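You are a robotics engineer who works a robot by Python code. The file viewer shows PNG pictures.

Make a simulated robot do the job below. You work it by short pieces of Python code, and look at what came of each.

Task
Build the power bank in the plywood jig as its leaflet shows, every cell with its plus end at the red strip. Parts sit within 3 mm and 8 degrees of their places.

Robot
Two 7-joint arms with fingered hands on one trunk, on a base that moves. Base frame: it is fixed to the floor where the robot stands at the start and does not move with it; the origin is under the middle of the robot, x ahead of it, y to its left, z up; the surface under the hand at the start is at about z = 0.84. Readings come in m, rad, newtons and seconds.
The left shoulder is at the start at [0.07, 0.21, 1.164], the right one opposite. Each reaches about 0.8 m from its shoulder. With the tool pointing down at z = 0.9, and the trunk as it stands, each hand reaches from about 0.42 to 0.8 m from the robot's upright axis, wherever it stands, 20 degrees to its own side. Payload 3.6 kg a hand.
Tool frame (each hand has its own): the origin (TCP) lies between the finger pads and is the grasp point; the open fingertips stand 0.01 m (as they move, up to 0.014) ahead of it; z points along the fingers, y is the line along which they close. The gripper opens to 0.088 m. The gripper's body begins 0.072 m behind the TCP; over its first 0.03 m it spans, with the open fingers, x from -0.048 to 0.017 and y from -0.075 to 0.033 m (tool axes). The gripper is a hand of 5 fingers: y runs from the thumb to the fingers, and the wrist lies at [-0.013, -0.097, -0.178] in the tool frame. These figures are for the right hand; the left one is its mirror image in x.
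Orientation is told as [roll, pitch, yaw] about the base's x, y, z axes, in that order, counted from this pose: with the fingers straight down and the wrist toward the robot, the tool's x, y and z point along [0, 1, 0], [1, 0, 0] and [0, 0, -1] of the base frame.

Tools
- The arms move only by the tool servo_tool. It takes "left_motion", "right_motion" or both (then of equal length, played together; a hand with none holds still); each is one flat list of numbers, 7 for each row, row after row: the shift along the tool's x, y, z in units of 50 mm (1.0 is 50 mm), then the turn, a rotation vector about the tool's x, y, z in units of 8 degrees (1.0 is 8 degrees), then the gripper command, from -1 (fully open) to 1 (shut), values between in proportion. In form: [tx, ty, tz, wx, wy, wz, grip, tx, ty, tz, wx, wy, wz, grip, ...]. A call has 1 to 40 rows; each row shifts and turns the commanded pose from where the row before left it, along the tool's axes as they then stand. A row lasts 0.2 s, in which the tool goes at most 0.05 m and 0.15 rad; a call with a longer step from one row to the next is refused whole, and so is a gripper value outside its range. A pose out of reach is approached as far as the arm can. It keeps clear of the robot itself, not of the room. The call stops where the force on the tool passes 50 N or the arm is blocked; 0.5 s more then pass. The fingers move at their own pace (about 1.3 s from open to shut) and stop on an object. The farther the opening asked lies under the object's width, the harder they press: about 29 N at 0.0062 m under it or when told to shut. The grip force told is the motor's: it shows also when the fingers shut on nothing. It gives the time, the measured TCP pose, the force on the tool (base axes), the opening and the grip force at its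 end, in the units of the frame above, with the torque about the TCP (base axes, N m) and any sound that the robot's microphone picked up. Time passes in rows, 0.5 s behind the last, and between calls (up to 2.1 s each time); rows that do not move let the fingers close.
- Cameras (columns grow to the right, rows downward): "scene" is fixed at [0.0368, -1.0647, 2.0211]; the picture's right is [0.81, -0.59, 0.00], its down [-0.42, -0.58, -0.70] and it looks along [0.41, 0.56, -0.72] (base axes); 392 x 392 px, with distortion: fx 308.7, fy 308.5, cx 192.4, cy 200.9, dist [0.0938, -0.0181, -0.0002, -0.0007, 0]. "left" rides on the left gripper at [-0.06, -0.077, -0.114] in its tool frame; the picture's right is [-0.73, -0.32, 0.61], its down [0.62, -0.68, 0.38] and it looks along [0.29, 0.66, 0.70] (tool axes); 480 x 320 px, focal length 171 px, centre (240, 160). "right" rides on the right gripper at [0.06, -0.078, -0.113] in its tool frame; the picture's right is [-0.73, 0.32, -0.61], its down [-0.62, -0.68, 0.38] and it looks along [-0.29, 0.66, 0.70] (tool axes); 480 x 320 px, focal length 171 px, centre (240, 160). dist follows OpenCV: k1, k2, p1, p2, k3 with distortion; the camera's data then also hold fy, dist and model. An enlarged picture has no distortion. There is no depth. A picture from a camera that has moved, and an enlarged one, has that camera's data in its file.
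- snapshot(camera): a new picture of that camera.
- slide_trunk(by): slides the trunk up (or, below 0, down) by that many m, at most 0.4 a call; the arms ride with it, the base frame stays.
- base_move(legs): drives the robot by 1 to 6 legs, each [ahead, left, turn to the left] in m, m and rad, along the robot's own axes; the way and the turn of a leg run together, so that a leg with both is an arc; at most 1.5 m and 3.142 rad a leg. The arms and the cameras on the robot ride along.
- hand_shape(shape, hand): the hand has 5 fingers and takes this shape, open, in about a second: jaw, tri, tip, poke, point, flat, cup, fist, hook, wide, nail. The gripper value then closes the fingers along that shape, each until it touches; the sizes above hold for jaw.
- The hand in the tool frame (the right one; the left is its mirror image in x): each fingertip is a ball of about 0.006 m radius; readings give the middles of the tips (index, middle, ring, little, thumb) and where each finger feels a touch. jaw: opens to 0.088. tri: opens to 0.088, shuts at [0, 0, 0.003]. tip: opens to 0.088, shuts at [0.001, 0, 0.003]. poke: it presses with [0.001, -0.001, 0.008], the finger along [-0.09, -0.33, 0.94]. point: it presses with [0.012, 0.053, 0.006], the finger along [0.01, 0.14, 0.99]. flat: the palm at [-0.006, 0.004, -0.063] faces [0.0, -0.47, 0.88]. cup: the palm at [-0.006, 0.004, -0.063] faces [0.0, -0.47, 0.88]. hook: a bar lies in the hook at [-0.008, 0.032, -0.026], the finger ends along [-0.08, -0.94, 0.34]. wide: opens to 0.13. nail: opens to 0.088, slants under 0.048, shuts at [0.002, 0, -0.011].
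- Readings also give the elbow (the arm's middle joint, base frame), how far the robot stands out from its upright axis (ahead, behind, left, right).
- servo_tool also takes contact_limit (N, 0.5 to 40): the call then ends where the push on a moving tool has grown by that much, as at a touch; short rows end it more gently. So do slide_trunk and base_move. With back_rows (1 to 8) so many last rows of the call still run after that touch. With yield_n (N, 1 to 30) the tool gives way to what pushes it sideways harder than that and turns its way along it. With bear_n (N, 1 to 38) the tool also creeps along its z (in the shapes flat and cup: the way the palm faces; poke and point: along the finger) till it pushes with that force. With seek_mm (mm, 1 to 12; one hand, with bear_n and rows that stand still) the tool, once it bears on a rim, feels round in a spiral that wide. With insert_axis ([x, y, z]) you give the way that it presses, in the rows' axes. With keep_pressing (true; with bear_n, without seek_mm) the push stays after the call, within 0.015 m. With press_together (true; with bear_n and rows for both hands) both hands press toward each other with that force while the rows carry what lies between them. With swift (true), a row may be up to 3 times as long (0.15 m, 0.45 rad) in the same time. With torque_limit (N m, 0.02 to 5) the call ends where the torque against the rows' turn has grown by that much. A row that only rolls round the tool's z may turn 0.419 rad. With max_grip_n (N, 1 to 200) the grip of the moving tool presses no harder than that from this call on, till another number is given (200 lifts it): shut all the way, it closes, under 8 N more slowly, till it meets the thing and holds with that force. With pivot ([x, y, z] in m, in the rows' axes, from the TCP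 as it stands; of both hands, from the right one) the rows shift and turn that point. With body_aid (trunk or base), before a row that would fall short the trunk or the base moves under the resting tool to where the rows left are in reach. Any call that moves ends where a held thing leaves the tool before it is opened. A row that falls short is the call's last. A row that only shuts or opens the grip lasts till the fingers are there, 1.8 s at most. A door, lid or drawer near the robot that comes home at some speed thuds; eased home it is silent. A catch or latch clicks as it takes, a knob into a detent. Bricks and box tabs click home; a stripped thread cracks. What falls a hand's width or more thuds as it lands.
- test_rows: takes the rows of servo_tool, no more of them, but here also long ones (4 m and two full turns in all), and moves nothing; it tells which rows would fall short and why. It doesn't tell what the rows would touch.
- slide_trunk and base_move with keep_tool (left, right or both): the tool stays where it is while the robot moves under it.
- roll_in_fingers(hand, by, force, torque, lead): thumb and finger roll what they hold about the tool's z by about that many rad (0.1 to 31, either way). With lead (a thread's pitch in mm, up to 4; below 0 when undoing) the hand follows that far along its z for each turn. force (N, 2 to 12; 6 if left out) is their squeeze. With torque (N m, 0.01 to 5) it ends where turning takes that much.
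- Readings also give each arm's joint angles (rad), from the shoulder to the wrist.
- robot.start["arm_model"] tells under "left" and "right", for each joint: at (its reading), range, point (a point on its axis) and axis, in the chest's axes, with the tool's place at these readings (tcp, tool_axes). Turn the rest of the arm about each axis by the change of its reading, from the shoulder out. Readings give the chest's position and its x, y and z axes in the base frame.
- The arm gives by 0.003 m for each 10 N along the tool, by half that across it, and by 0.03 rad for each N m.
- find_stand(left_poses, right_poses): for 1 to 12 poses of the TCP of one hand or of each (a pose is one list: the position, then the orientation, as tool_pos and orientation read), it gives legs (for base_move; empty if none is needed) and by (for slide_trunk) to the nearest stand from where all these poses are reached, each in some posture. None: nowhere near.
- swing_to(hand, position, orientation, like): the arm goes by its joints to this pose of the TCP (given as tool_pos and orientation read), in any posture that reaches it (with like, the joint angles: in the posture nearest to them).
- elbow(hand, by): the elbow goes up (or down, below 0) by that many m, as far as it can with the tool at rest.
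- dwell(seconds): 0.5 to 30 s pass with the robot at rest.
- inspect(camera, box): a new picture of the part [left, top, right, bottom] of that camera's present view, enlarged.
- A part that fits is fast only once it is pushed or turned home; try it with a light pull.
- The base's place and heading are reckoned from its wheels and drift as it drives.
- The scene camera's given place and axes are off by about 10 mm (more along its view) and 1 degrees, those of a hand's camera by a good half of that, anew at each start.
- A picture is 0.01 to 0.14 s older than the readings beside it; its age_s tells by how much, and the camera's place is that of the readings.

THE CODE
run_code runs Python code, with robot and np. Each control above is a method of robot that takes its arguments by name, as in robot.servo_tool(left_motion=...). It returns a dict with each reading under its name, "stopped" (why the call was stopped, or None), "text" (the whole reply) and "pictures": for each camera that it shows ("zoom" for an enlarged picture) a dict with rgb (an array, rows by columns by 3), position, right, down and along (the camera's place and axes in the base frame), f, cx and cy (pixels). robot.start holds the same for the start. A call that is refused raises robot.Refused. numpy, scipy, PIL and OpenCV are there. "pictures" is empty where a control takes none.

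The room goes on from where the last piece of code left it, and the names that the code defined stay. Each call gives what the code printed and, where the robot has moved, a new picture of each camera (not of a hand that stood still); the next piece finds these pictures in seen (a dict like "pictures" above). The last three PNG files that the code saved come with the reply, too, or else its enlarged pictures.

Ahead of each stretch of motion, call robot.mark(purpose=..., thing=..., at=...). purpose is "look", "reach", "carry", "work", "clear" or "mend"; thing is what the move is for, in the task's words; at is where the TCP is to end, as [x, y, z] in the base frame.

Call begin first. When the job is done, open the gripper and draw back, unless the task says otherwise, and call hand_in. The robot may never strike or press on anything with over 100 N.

Request:
begin()

```text
The code runs in /workdir/runs/start0.
time_s: 0.0
left_tool_pos: [0.3584, 0.4671, 1.1303]
left_orientation: [0.002, -0.001, 0.003]
left_ft_force: [-0.1, -0.9, 0.5]
left_wrist_torque: [0.05, 0.01, -0.02]
left_width: 0.0878
left_finger_force: 0.1
left_shape: jaw
left_fingertips: [[-0.0058, 0.0493, 0.0018], [0.0091, 0.0499, 0.0034], [0.0228, 0.0504, 0.0003], [0.0365, 0.0481, -0.0163], [-0.0001, -0.0498, 0.0011]]
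left_joint angles: [0.946, 2.047, -0.731, 1.997, 1.878, -1.058, 0.103]
left_elbow: [-0.0171, 0.4945, 1.2555]
right_tool_pos: [0.3419, 0.0504, 1.1666]
right_orientation: [-0.001, 0.0, 0.002]
right_ft_force: [0.6, 0.8, 0.3]
right_wrist_torque: [-0.01, 0.02, -0.03]
right_width: 0.0877
right_finger_force: 0.0
right_shape: jaw
right_fingertips: [[0.0046, 0.0491, 0.0021], [-0.0083, 0.0503, 0.0033], [-0.0223, 0.0506, 0.0004], [-0.0361, 0.0474, -0.016], [-0.0004, -0.0501, 0.0013]]
right_joint angles: [2.471, 0.168, -1.682, 2.025, -1.367, 1.408, -1.323]
right_elbow: [0.262, -0.2307, 1.4023]
trunk travel left (down, up): [-0.7, 0.24]
robot x, y, heading: [-0.0042, -0.0006, 0.001]
stands out: [0.423, 0.269, 0.553, 0.311]
chest position: [-0.0092, -0.0131, 1.1657]
chest axes: [[1.0, 0.0001, 0.0074], [-0.0002, 0.9999, 0.0114], [-0.0074, -0.0114, 0.9999]]
at 0 s; pictures: scene, right, left
```

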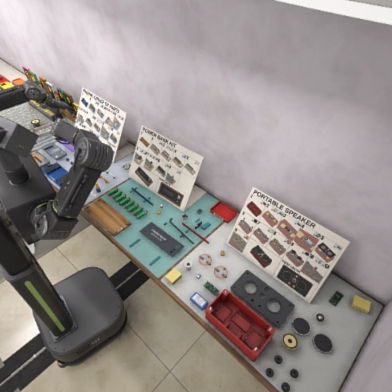

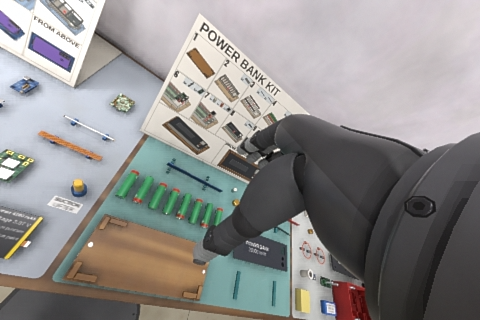

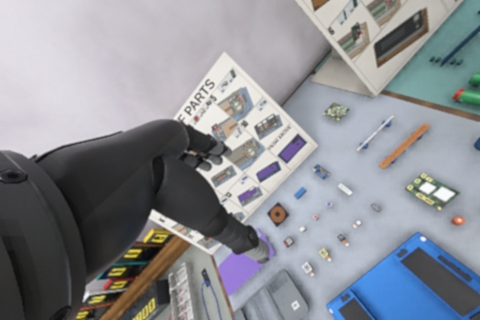

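```python
import numpy as np
from PIL import Image
print(robot.start.keys())
for k,v in robot.start['pictures'].items():
    print(k,{a:(b if a!='rgb' else b.shape) for a,b in v.items()})
def zoom(cam,box,name):
    r=robot.inspect(camera=cam,box=box)
    p=r['pictures']['zoom']
    Image.fromarray(p['rgb']).save(name)
    print(name,{a:(b if a!='rgb' else b.shape) for a,b in p.items()})
    return p
z1=zoom('scene',[125,120,205,200],'a.png')
z2=zoom('scene',[80,170,240,290],'b.png')
z3=zoom('right',[135,10,315,190],'c.png')
```

```text
dict_keys(['stopped', 'text', 'time_s', 'left_tool_pos', 'left_orientation', 'left_ft_force', 'left_wrist_torque', 'left_width', 'left_finger_force', 'left_shape', 'left_fingertips', 'left_joint angles', 'left_elbow', 'right_tool_pos', 'right_orientation', 'right_ft_force', 'right_wrist_torque', 'right_width', 'right_finger_force', 'right_shape', 'right_fingertips', 'right_joint angles', 'right_elbow', 'trunk travel left (down, up)', 'robot x, y, heading', 'stands out', 'chest position', 'chest axes', 'pictures', 'arm_model'])
scene {'position': array([ 0.0368, -1.0647,  2.0211]), 'right': array([ 0.809 , -0.5878,  0.    ]), 'down': array([-0.4209, -0.5794, -0.6979]), 'along': array([ 0.4102,  0.5646, -0.7162]), 'f': 308.7, 'cx': 192.4, 'cy': 200.9, 'fy': 308.5, 'dist': array([ 0.0938, -0.0181, -0.0002, -0.0007,  0.    ]), 'model': 'radial', 'age_s': 0.046, 'rgb': (392, 392, 3)}
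right {'position': array([0.2616, 0.1116, 1.2815]), 'right': array([ 0.321 , -0.7258,  0.6084]), 'down': array([-0.6793, -0.6241, -0.3861]), 'along': array([ 0.6599, -0.2893, -0.6934]), 'f': 171.1, 'cx': 240.0, 'cy': 160.0, 'age_s': 0.019, 'rgb': (320, 480, 3)}
left {'position': array([0.2801, 0.4065, 1.2452]), 'right': array([-0.3213, -0.7249, -0.6093]), 'down': array([-0.6824,  0.6234, -0.3818]), 'along': array([ 0.6566,  0.2931, -0.695 ]), 'f': 171.1, 'cx': 240.0, 'cy': 160.0, 'age_s': 0.015, 'rgb': (320, 480, 3)}
a.png {'position': array([ 0.0368, -1.0647,  2.0211]), 'right': array([ 0.809 , -0.5878,  0.    ]), 'down': array([-0.4209, -0.5794, -0.6979]), 'along': array([ 0.4102,  0.5646, -0.7162]), 'f': 1519.0, 'cx': 330.0, 'cy': 396.0, 'age_s': 0.046, 'rgb': (392, 392, 3)}
b.png {'position': array([ 0.0368, -1.0647,  2.0211]), 'right': array([ 0.809 , -0.5878,  0.    ]), 'down': array([-0.4209, -0.5794, -0.6979]), 'along': array([ 0.4102,  0.5646, -0.7162]), 'f': 764.1, 'cx': 274.4, 'cy': 124.7, 'age_s': 0.046, 'rgb': (392, 392, 3)}
c.png {'position': array([0.2616, 0.1116, 1.2815]), 'right': array([ 0.321 , -0.7258,  0.6084]), 'down': array([-0.6793, -0.6241, -0.3861]), 'along': array([ 0.6599, -0.2893, -0.6934]), 'f': 304.2, 'cx': 266.7, 'cy': 266.7, 'age_s': 0.019, 'rgb': (320, 480, 3)}
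at 0 s; pictures: a.png, b.png, c.png
```

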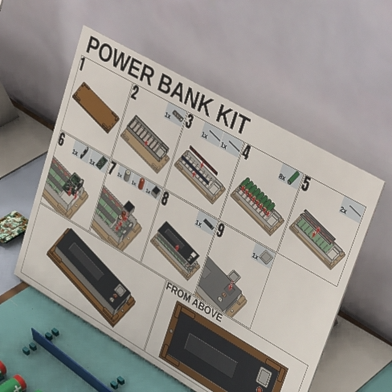

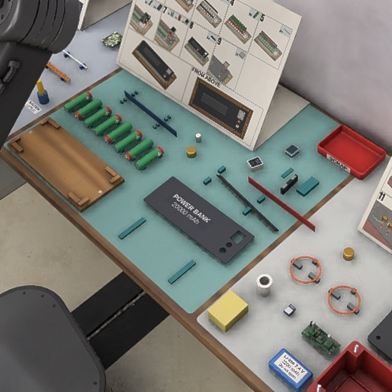

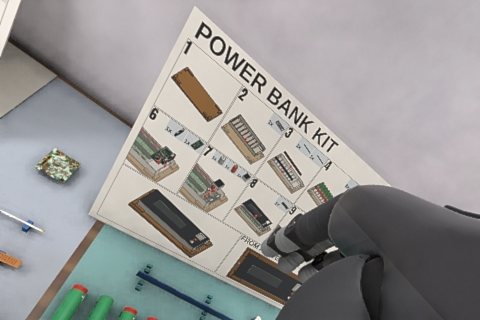

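```python
def zoomup(cam,box,name,s=2):
    r=robot.inspect(camera=cam,box=box)
    p=r['pictures']['zoom']
    im=Image.fromarray(p['rgb']); im=im.resize((im.width*s,im.height*s),Image.LANCZOS); im.save(name)
    return p
z1=zoomup('scene',[132,126,172,166],'a.png',3)
z2=zoomup('scene',[162,140,202,180],'b.png',3)
z3=zoomup('scene',[126,147,166,187],'c.png',3)
```

```text
at 0 s; pictures: a.png, b.png, c.png
```

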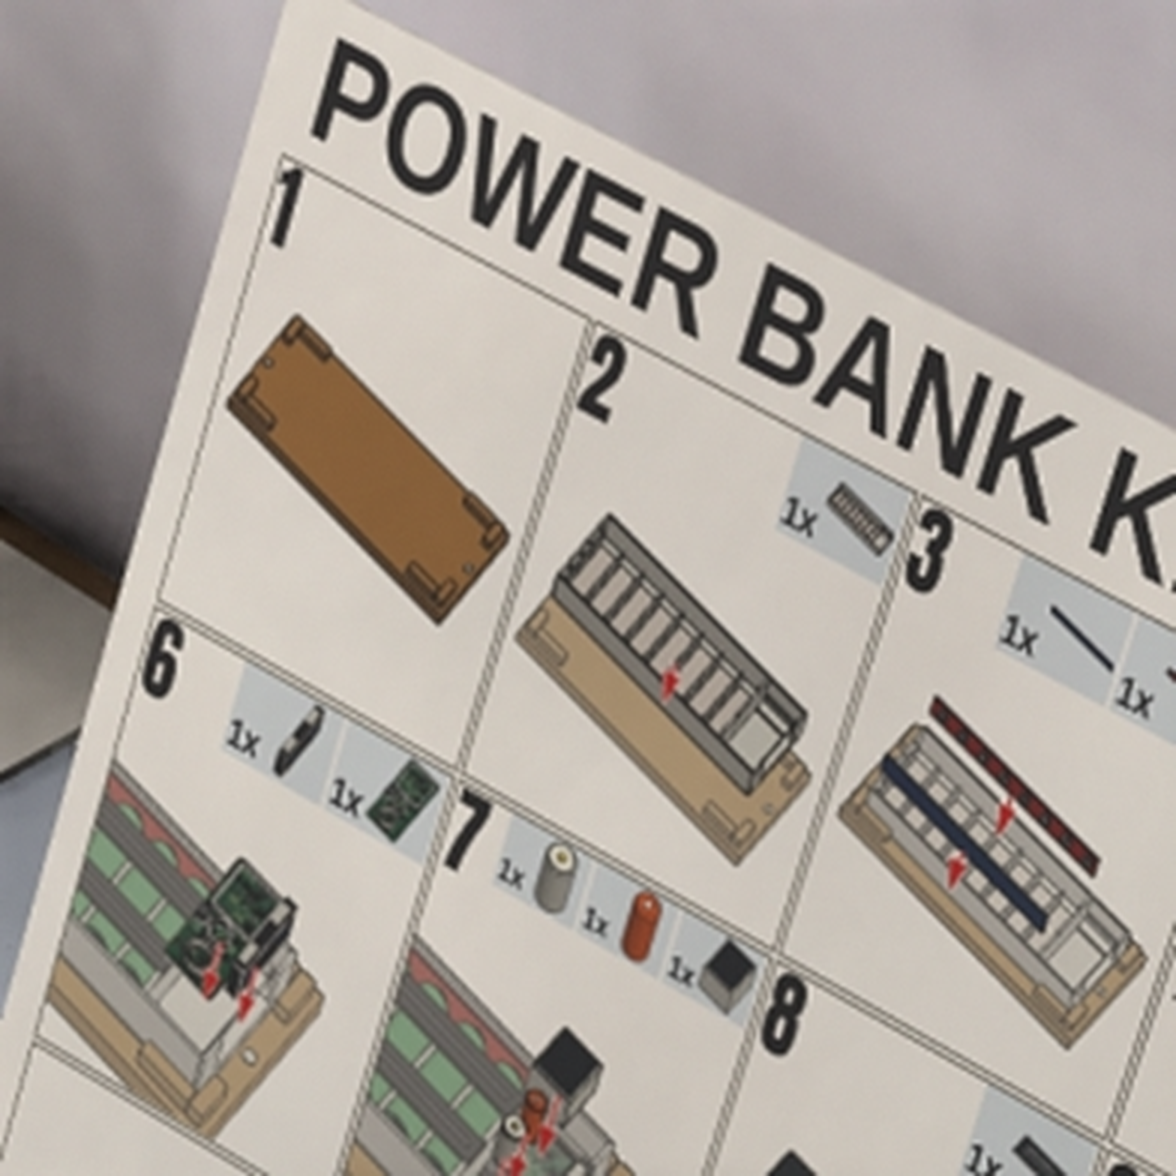

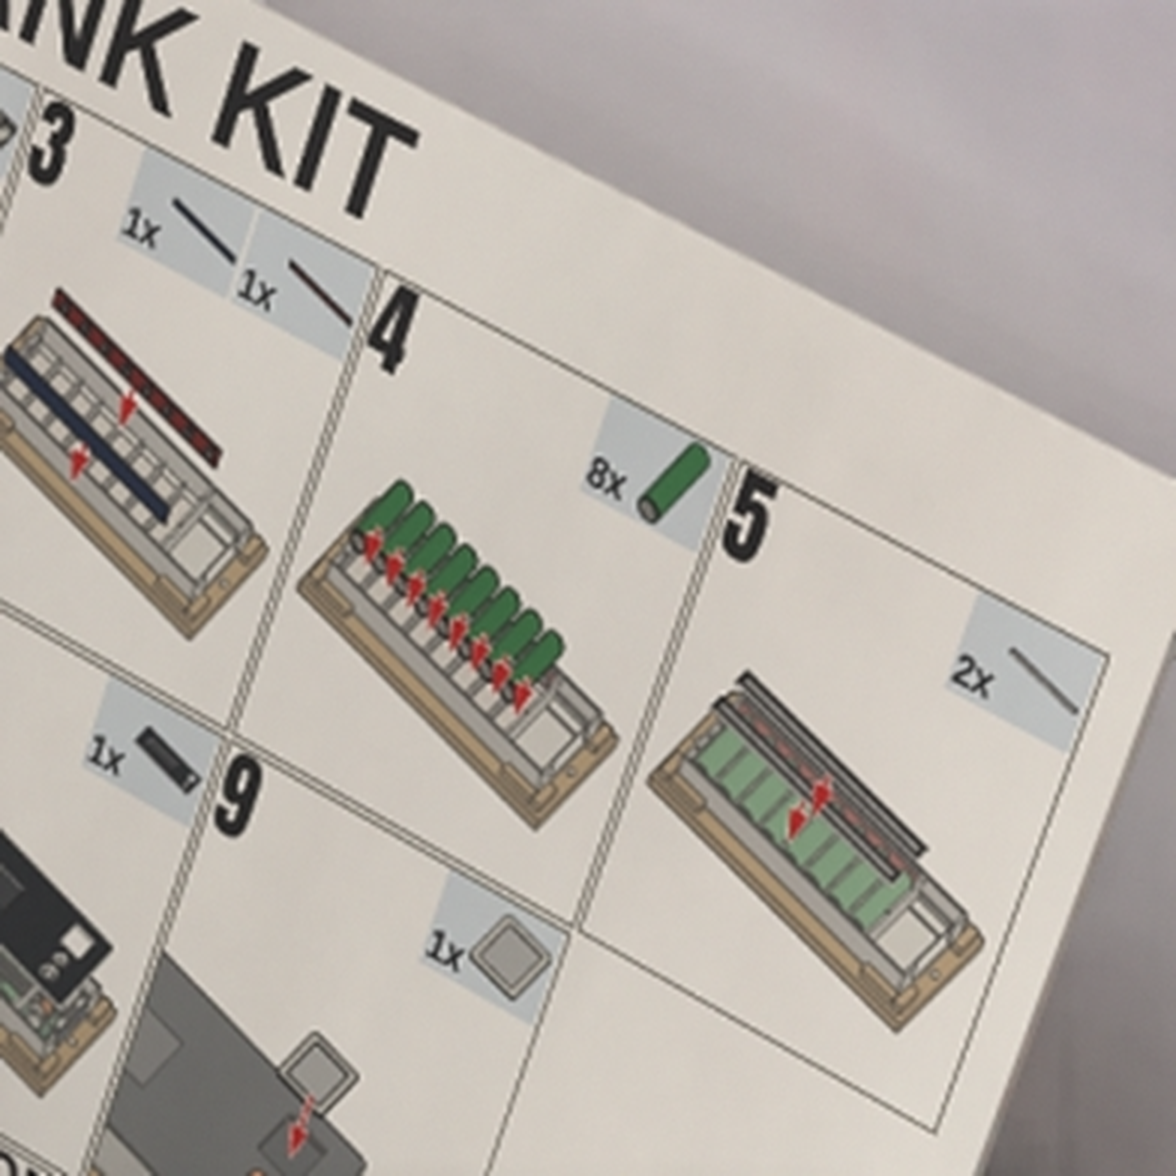

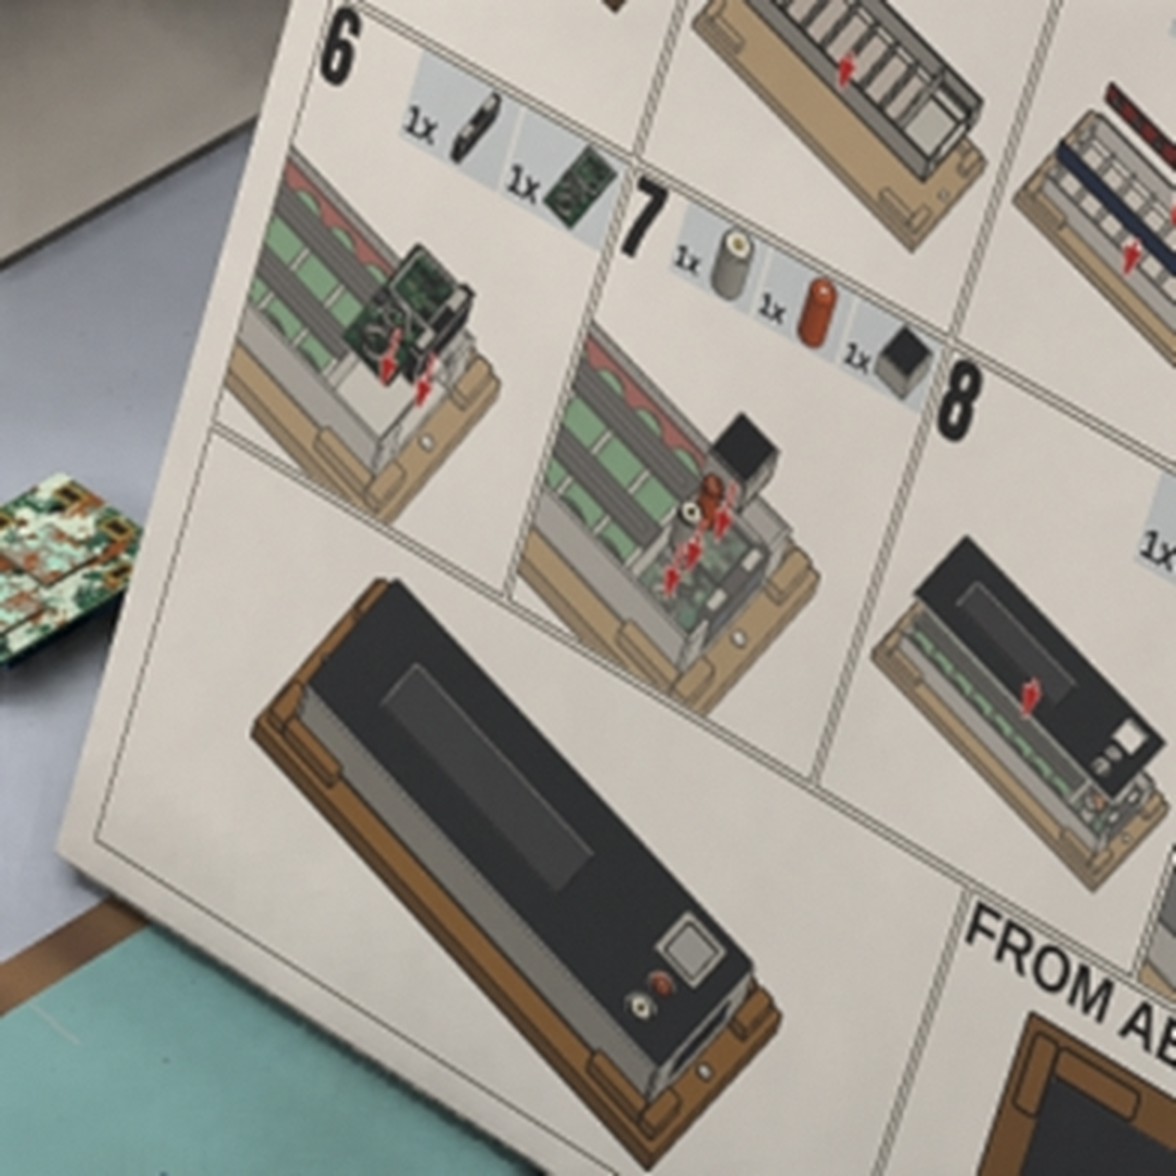

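```python
z1=zoomup('scene',[150,165,195,210],'a.png',3)
z2=zoomup('scene',[160,195,225,260],'b.png',3)
z3=zoomup('scene',[80,180,150,250],'c.png',3)
```

```text
at 0 s; pictures: a.png, b.png, c.png
```

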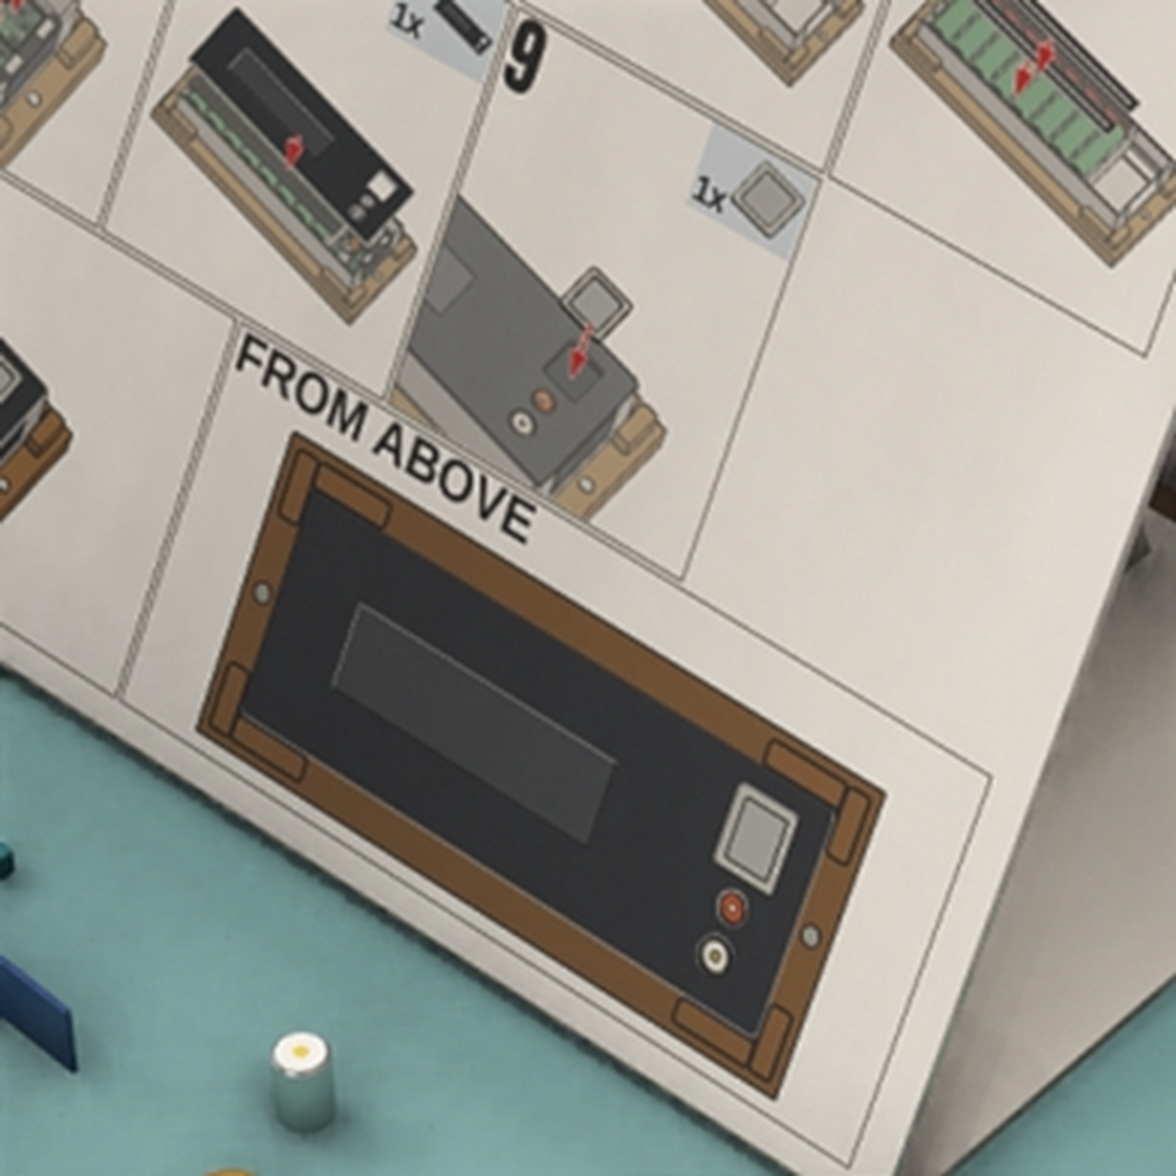

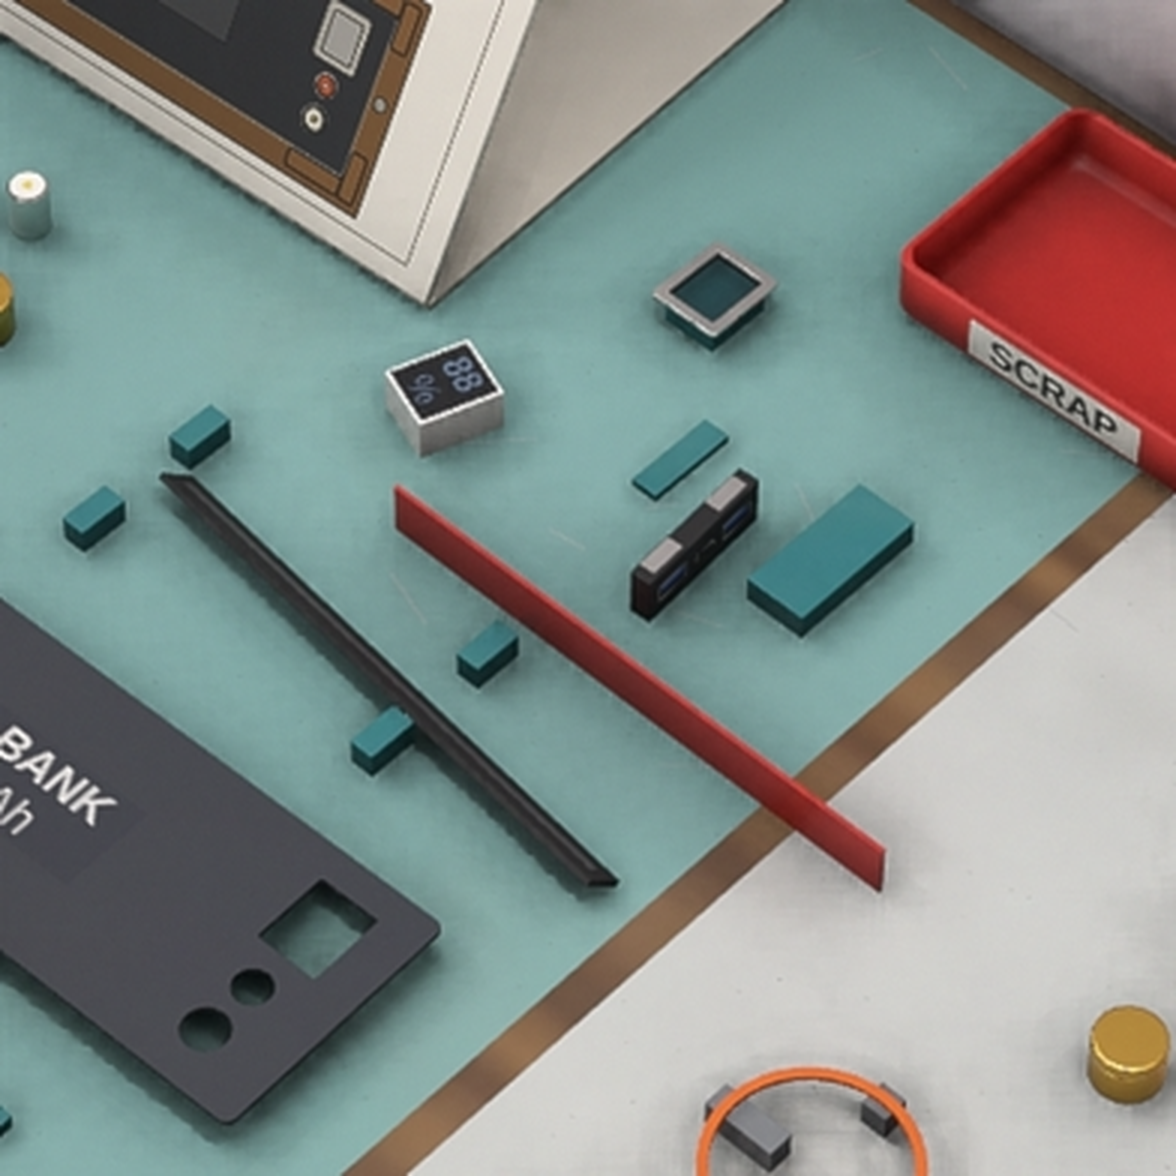

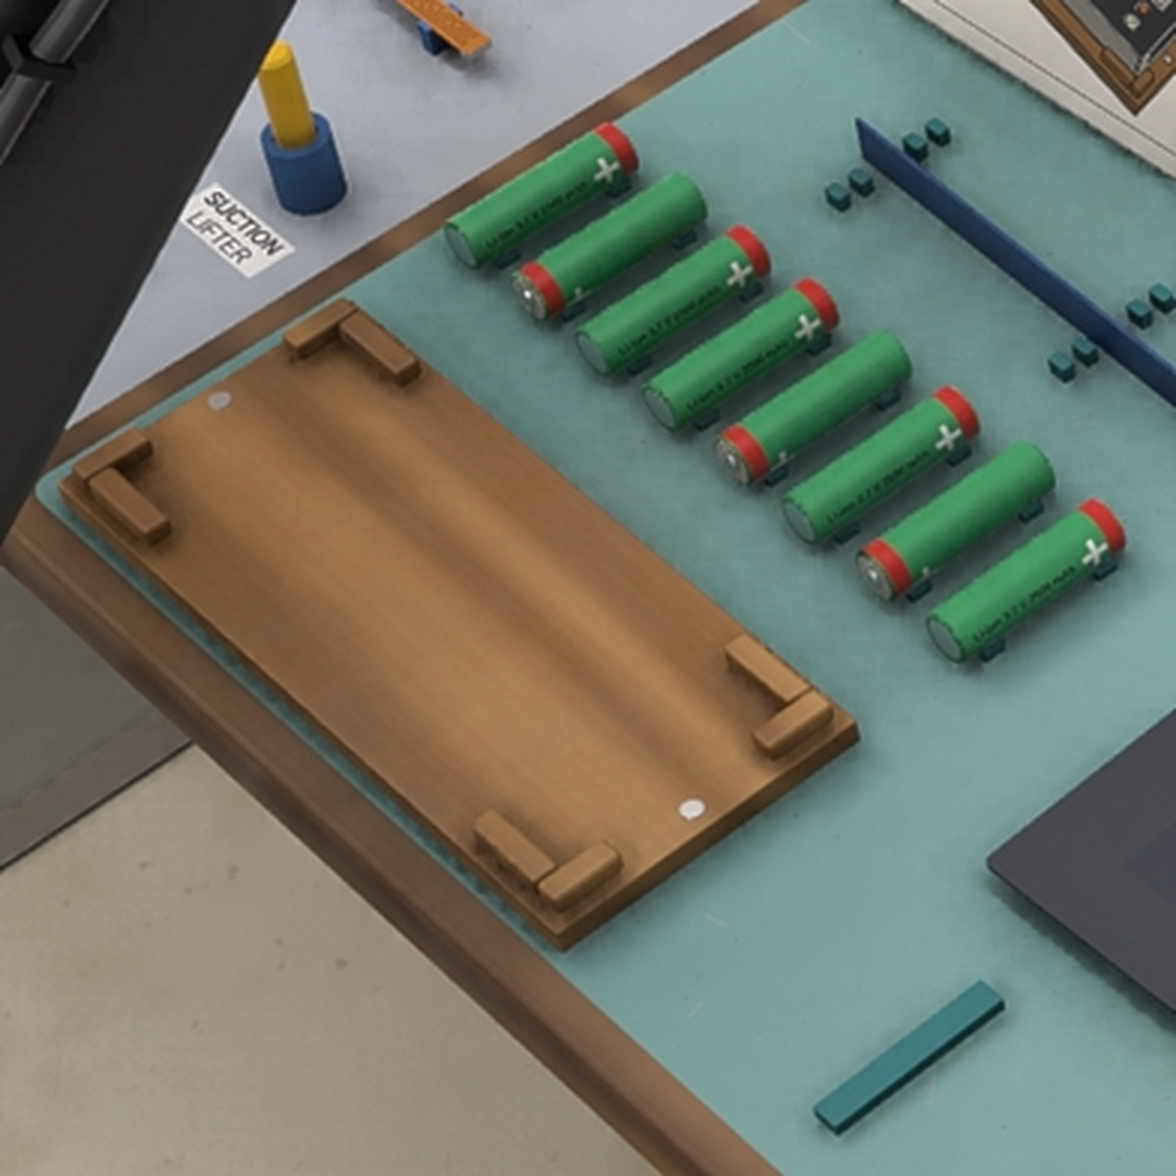

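```python
z1=zoomup('scene',[120,215,190,285],'a.png',3)
z2=zoomup('scene',[120,180,186,246],'b.png',3)
z3=zoomup('right',[40,130,320,320],'c.png',3)
```

```text
at 0 s; pictures: a.png, b.png, c.png
```

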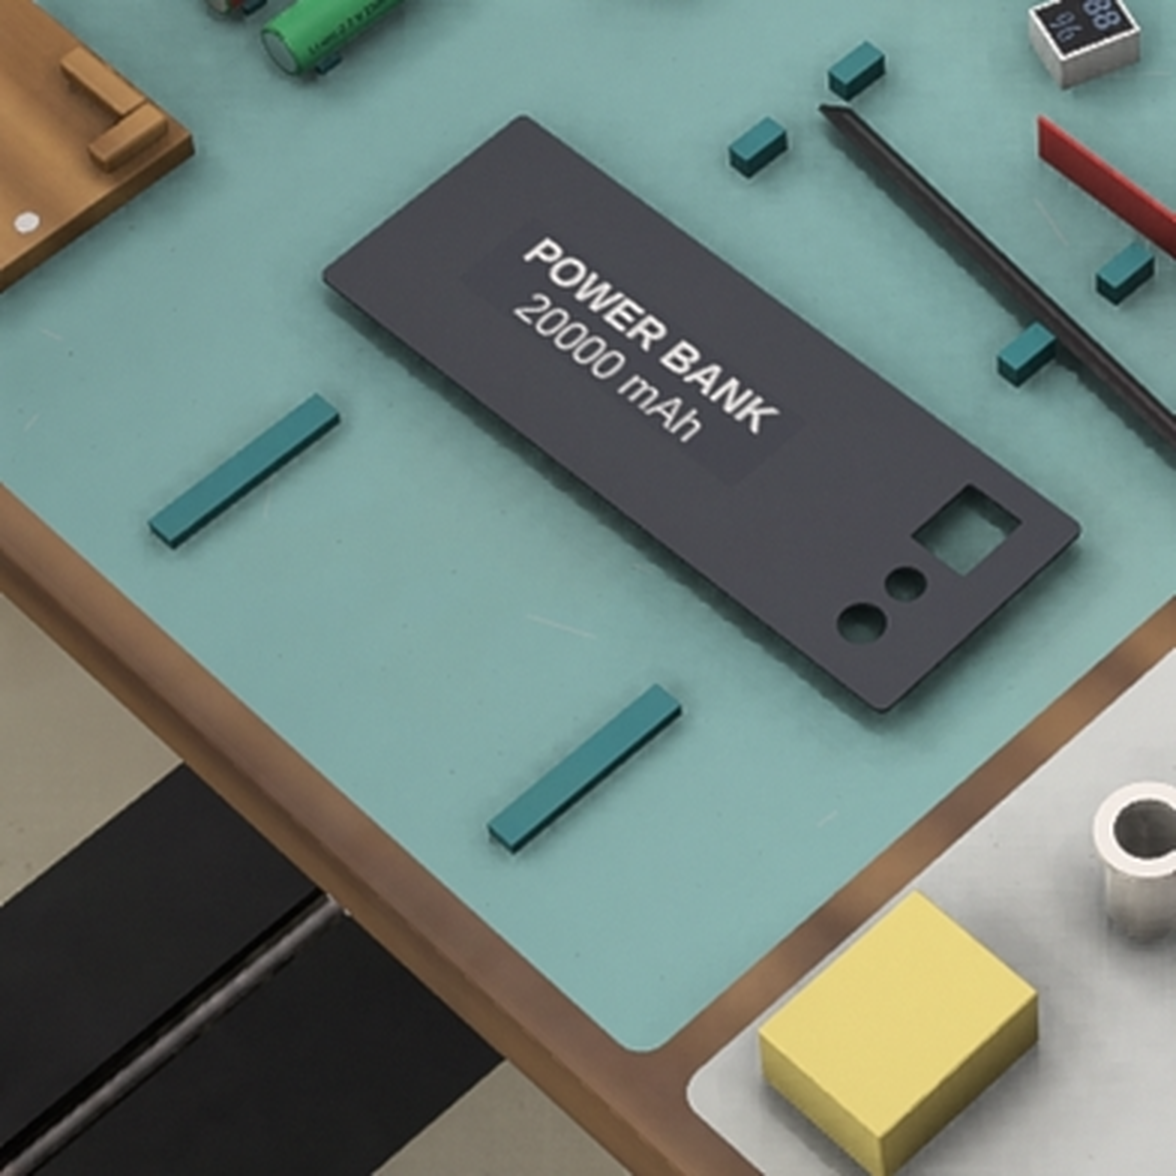

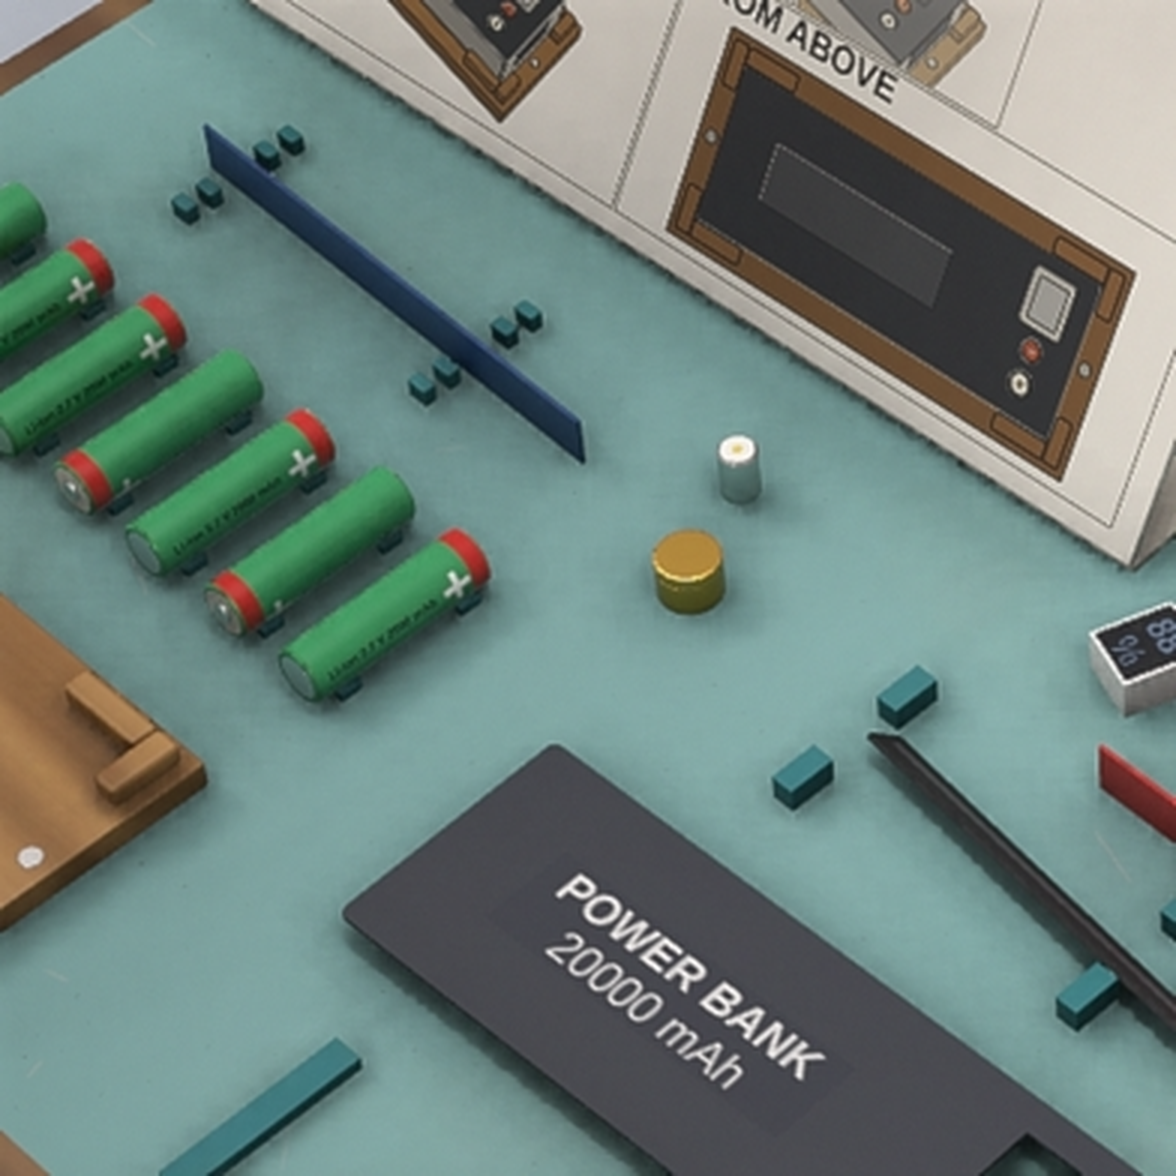

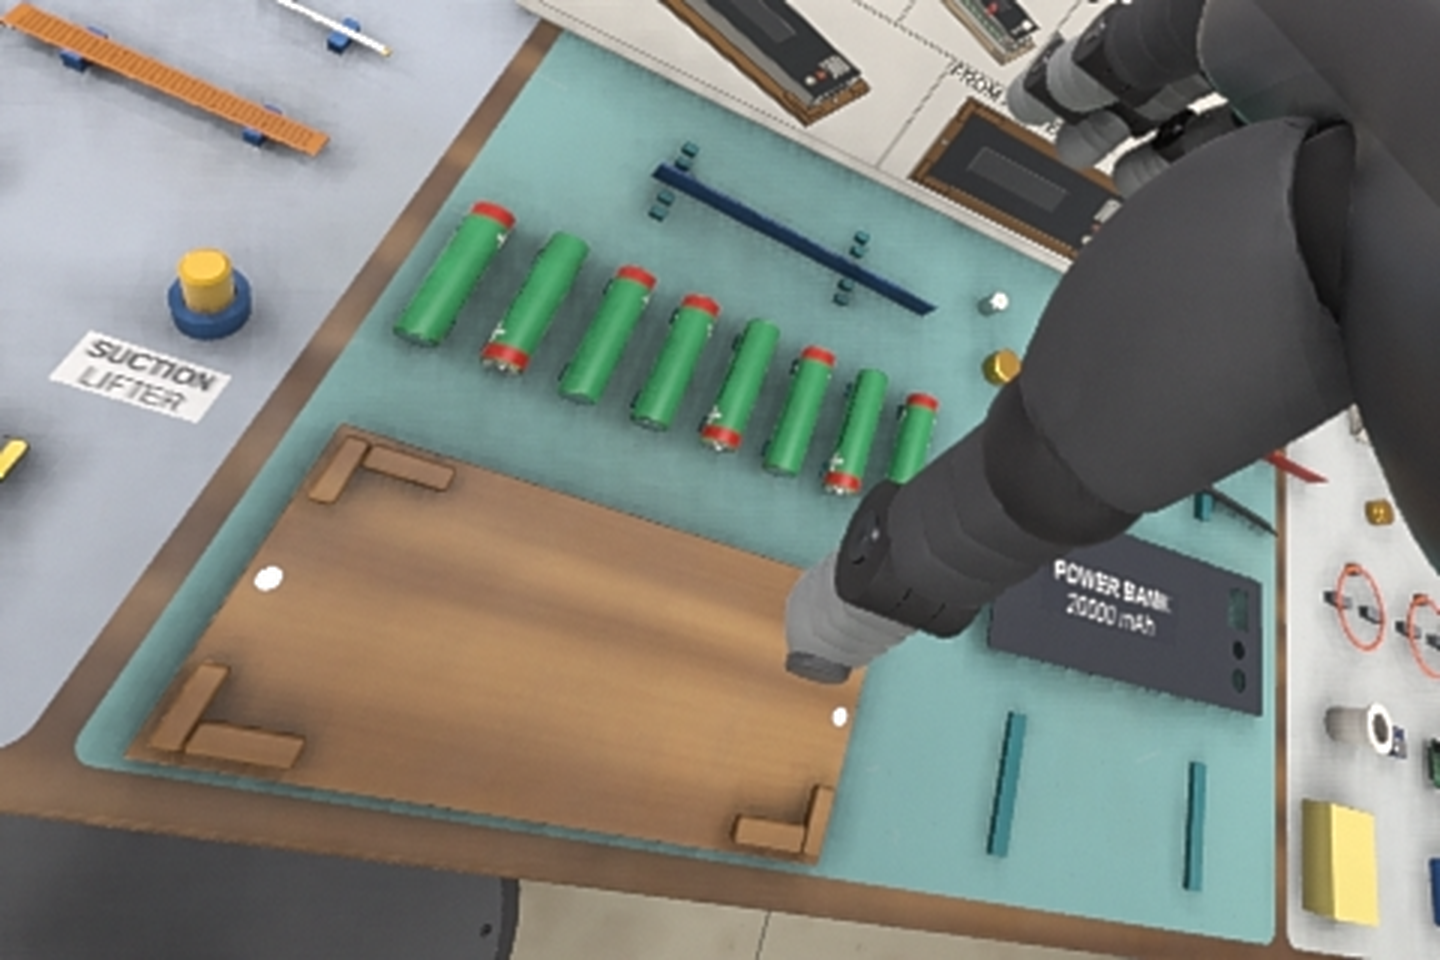

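```python
z1=zoomup('scene',[160,235,290,365],'a.png',3)
z2=zoomup('scene',[250,250,392,392],'b.png',3)
z3=zoomup('scene',[0,60,140,200],'c.png',3)
```

```text
at 0 s; pictures: a.png, b.png, c.png
```

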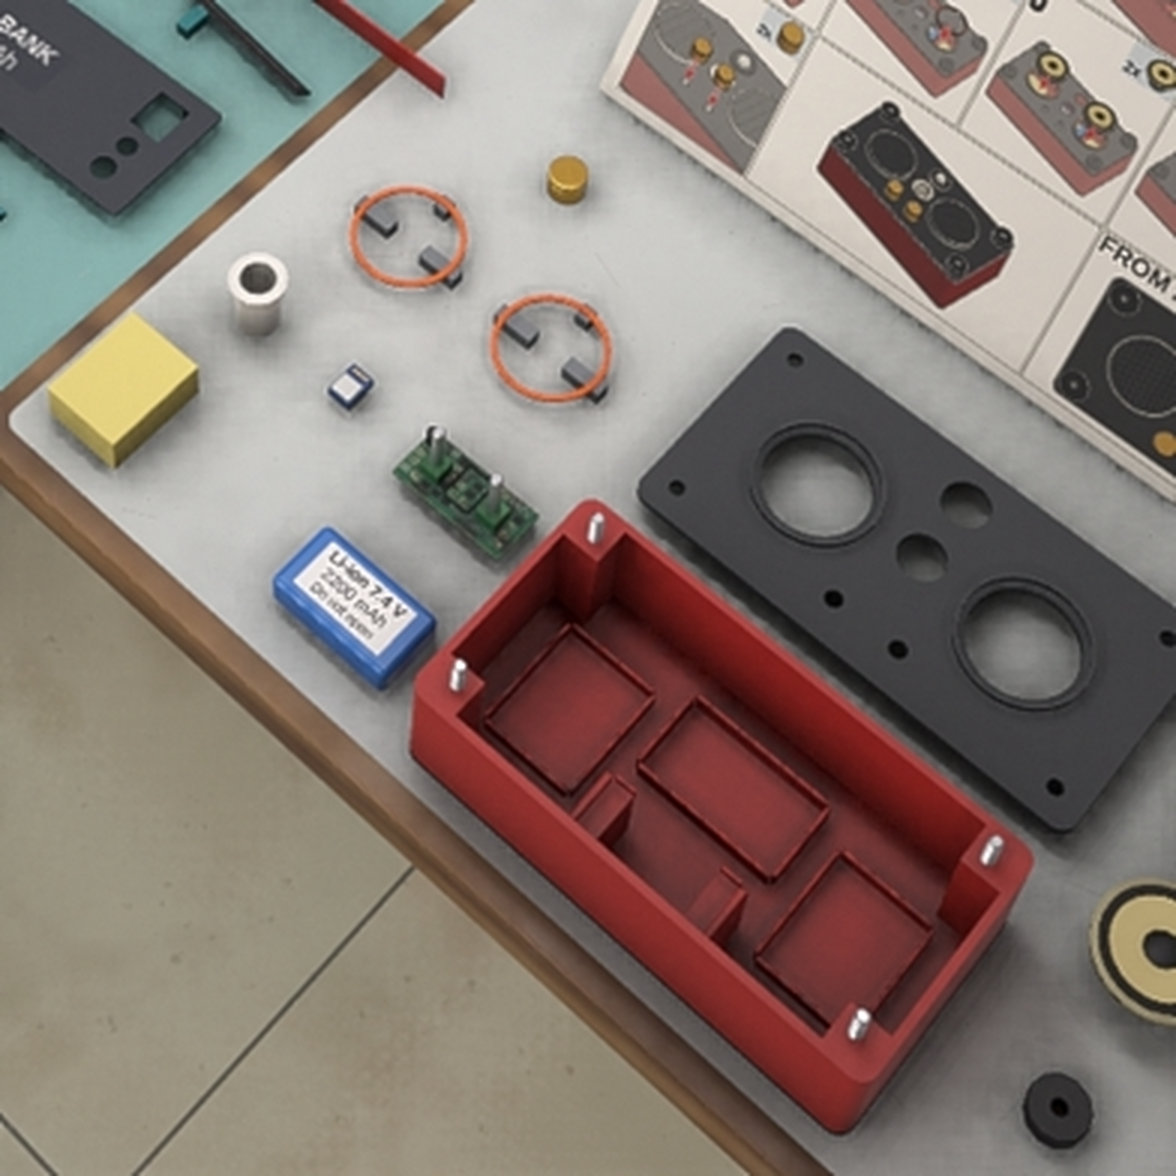

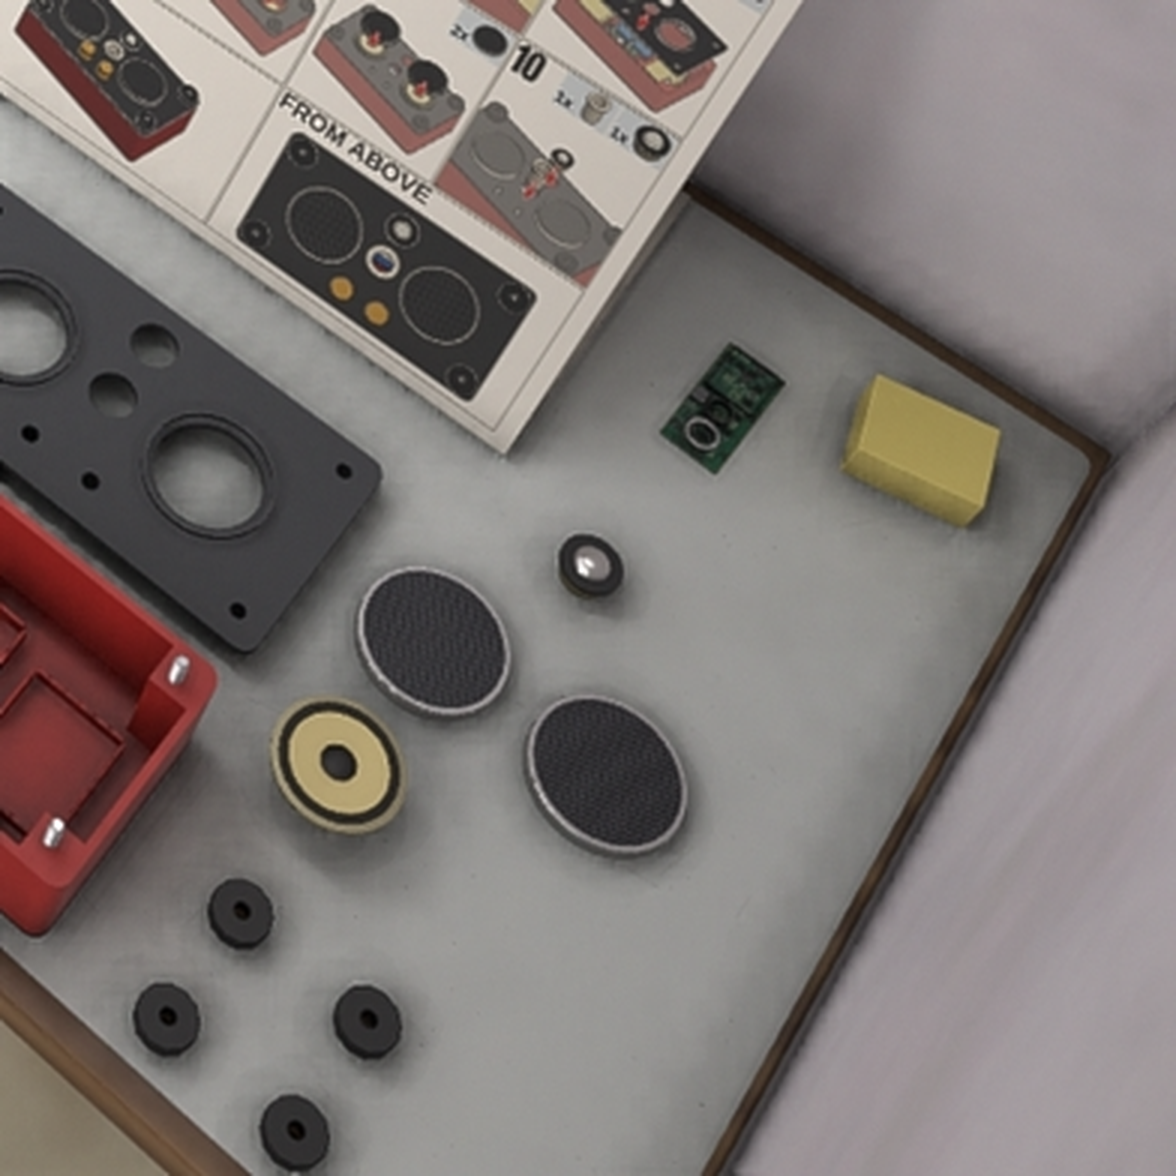

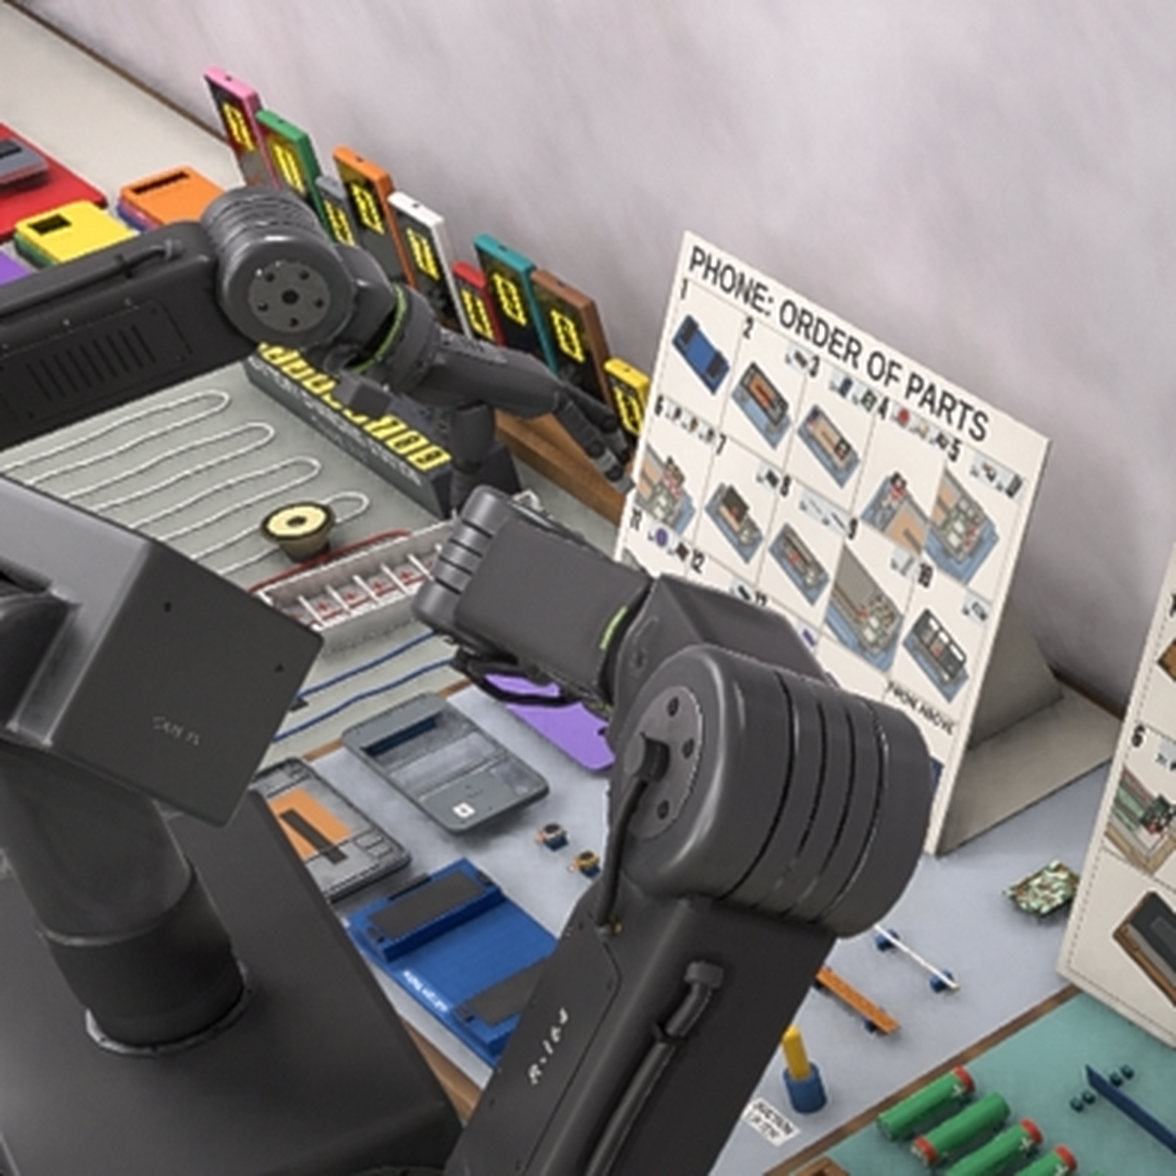

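```python
z1=zoomup('left',[200,90,480,320],'a.png',3)
z2=zoomup('right',[0,40,180,300],'b.png',3)
z3=zoomup('scene',[215,180,355,320],'c.png',3)
```

```text
at 0 s; pictures: a.png, b.png, c.png
```

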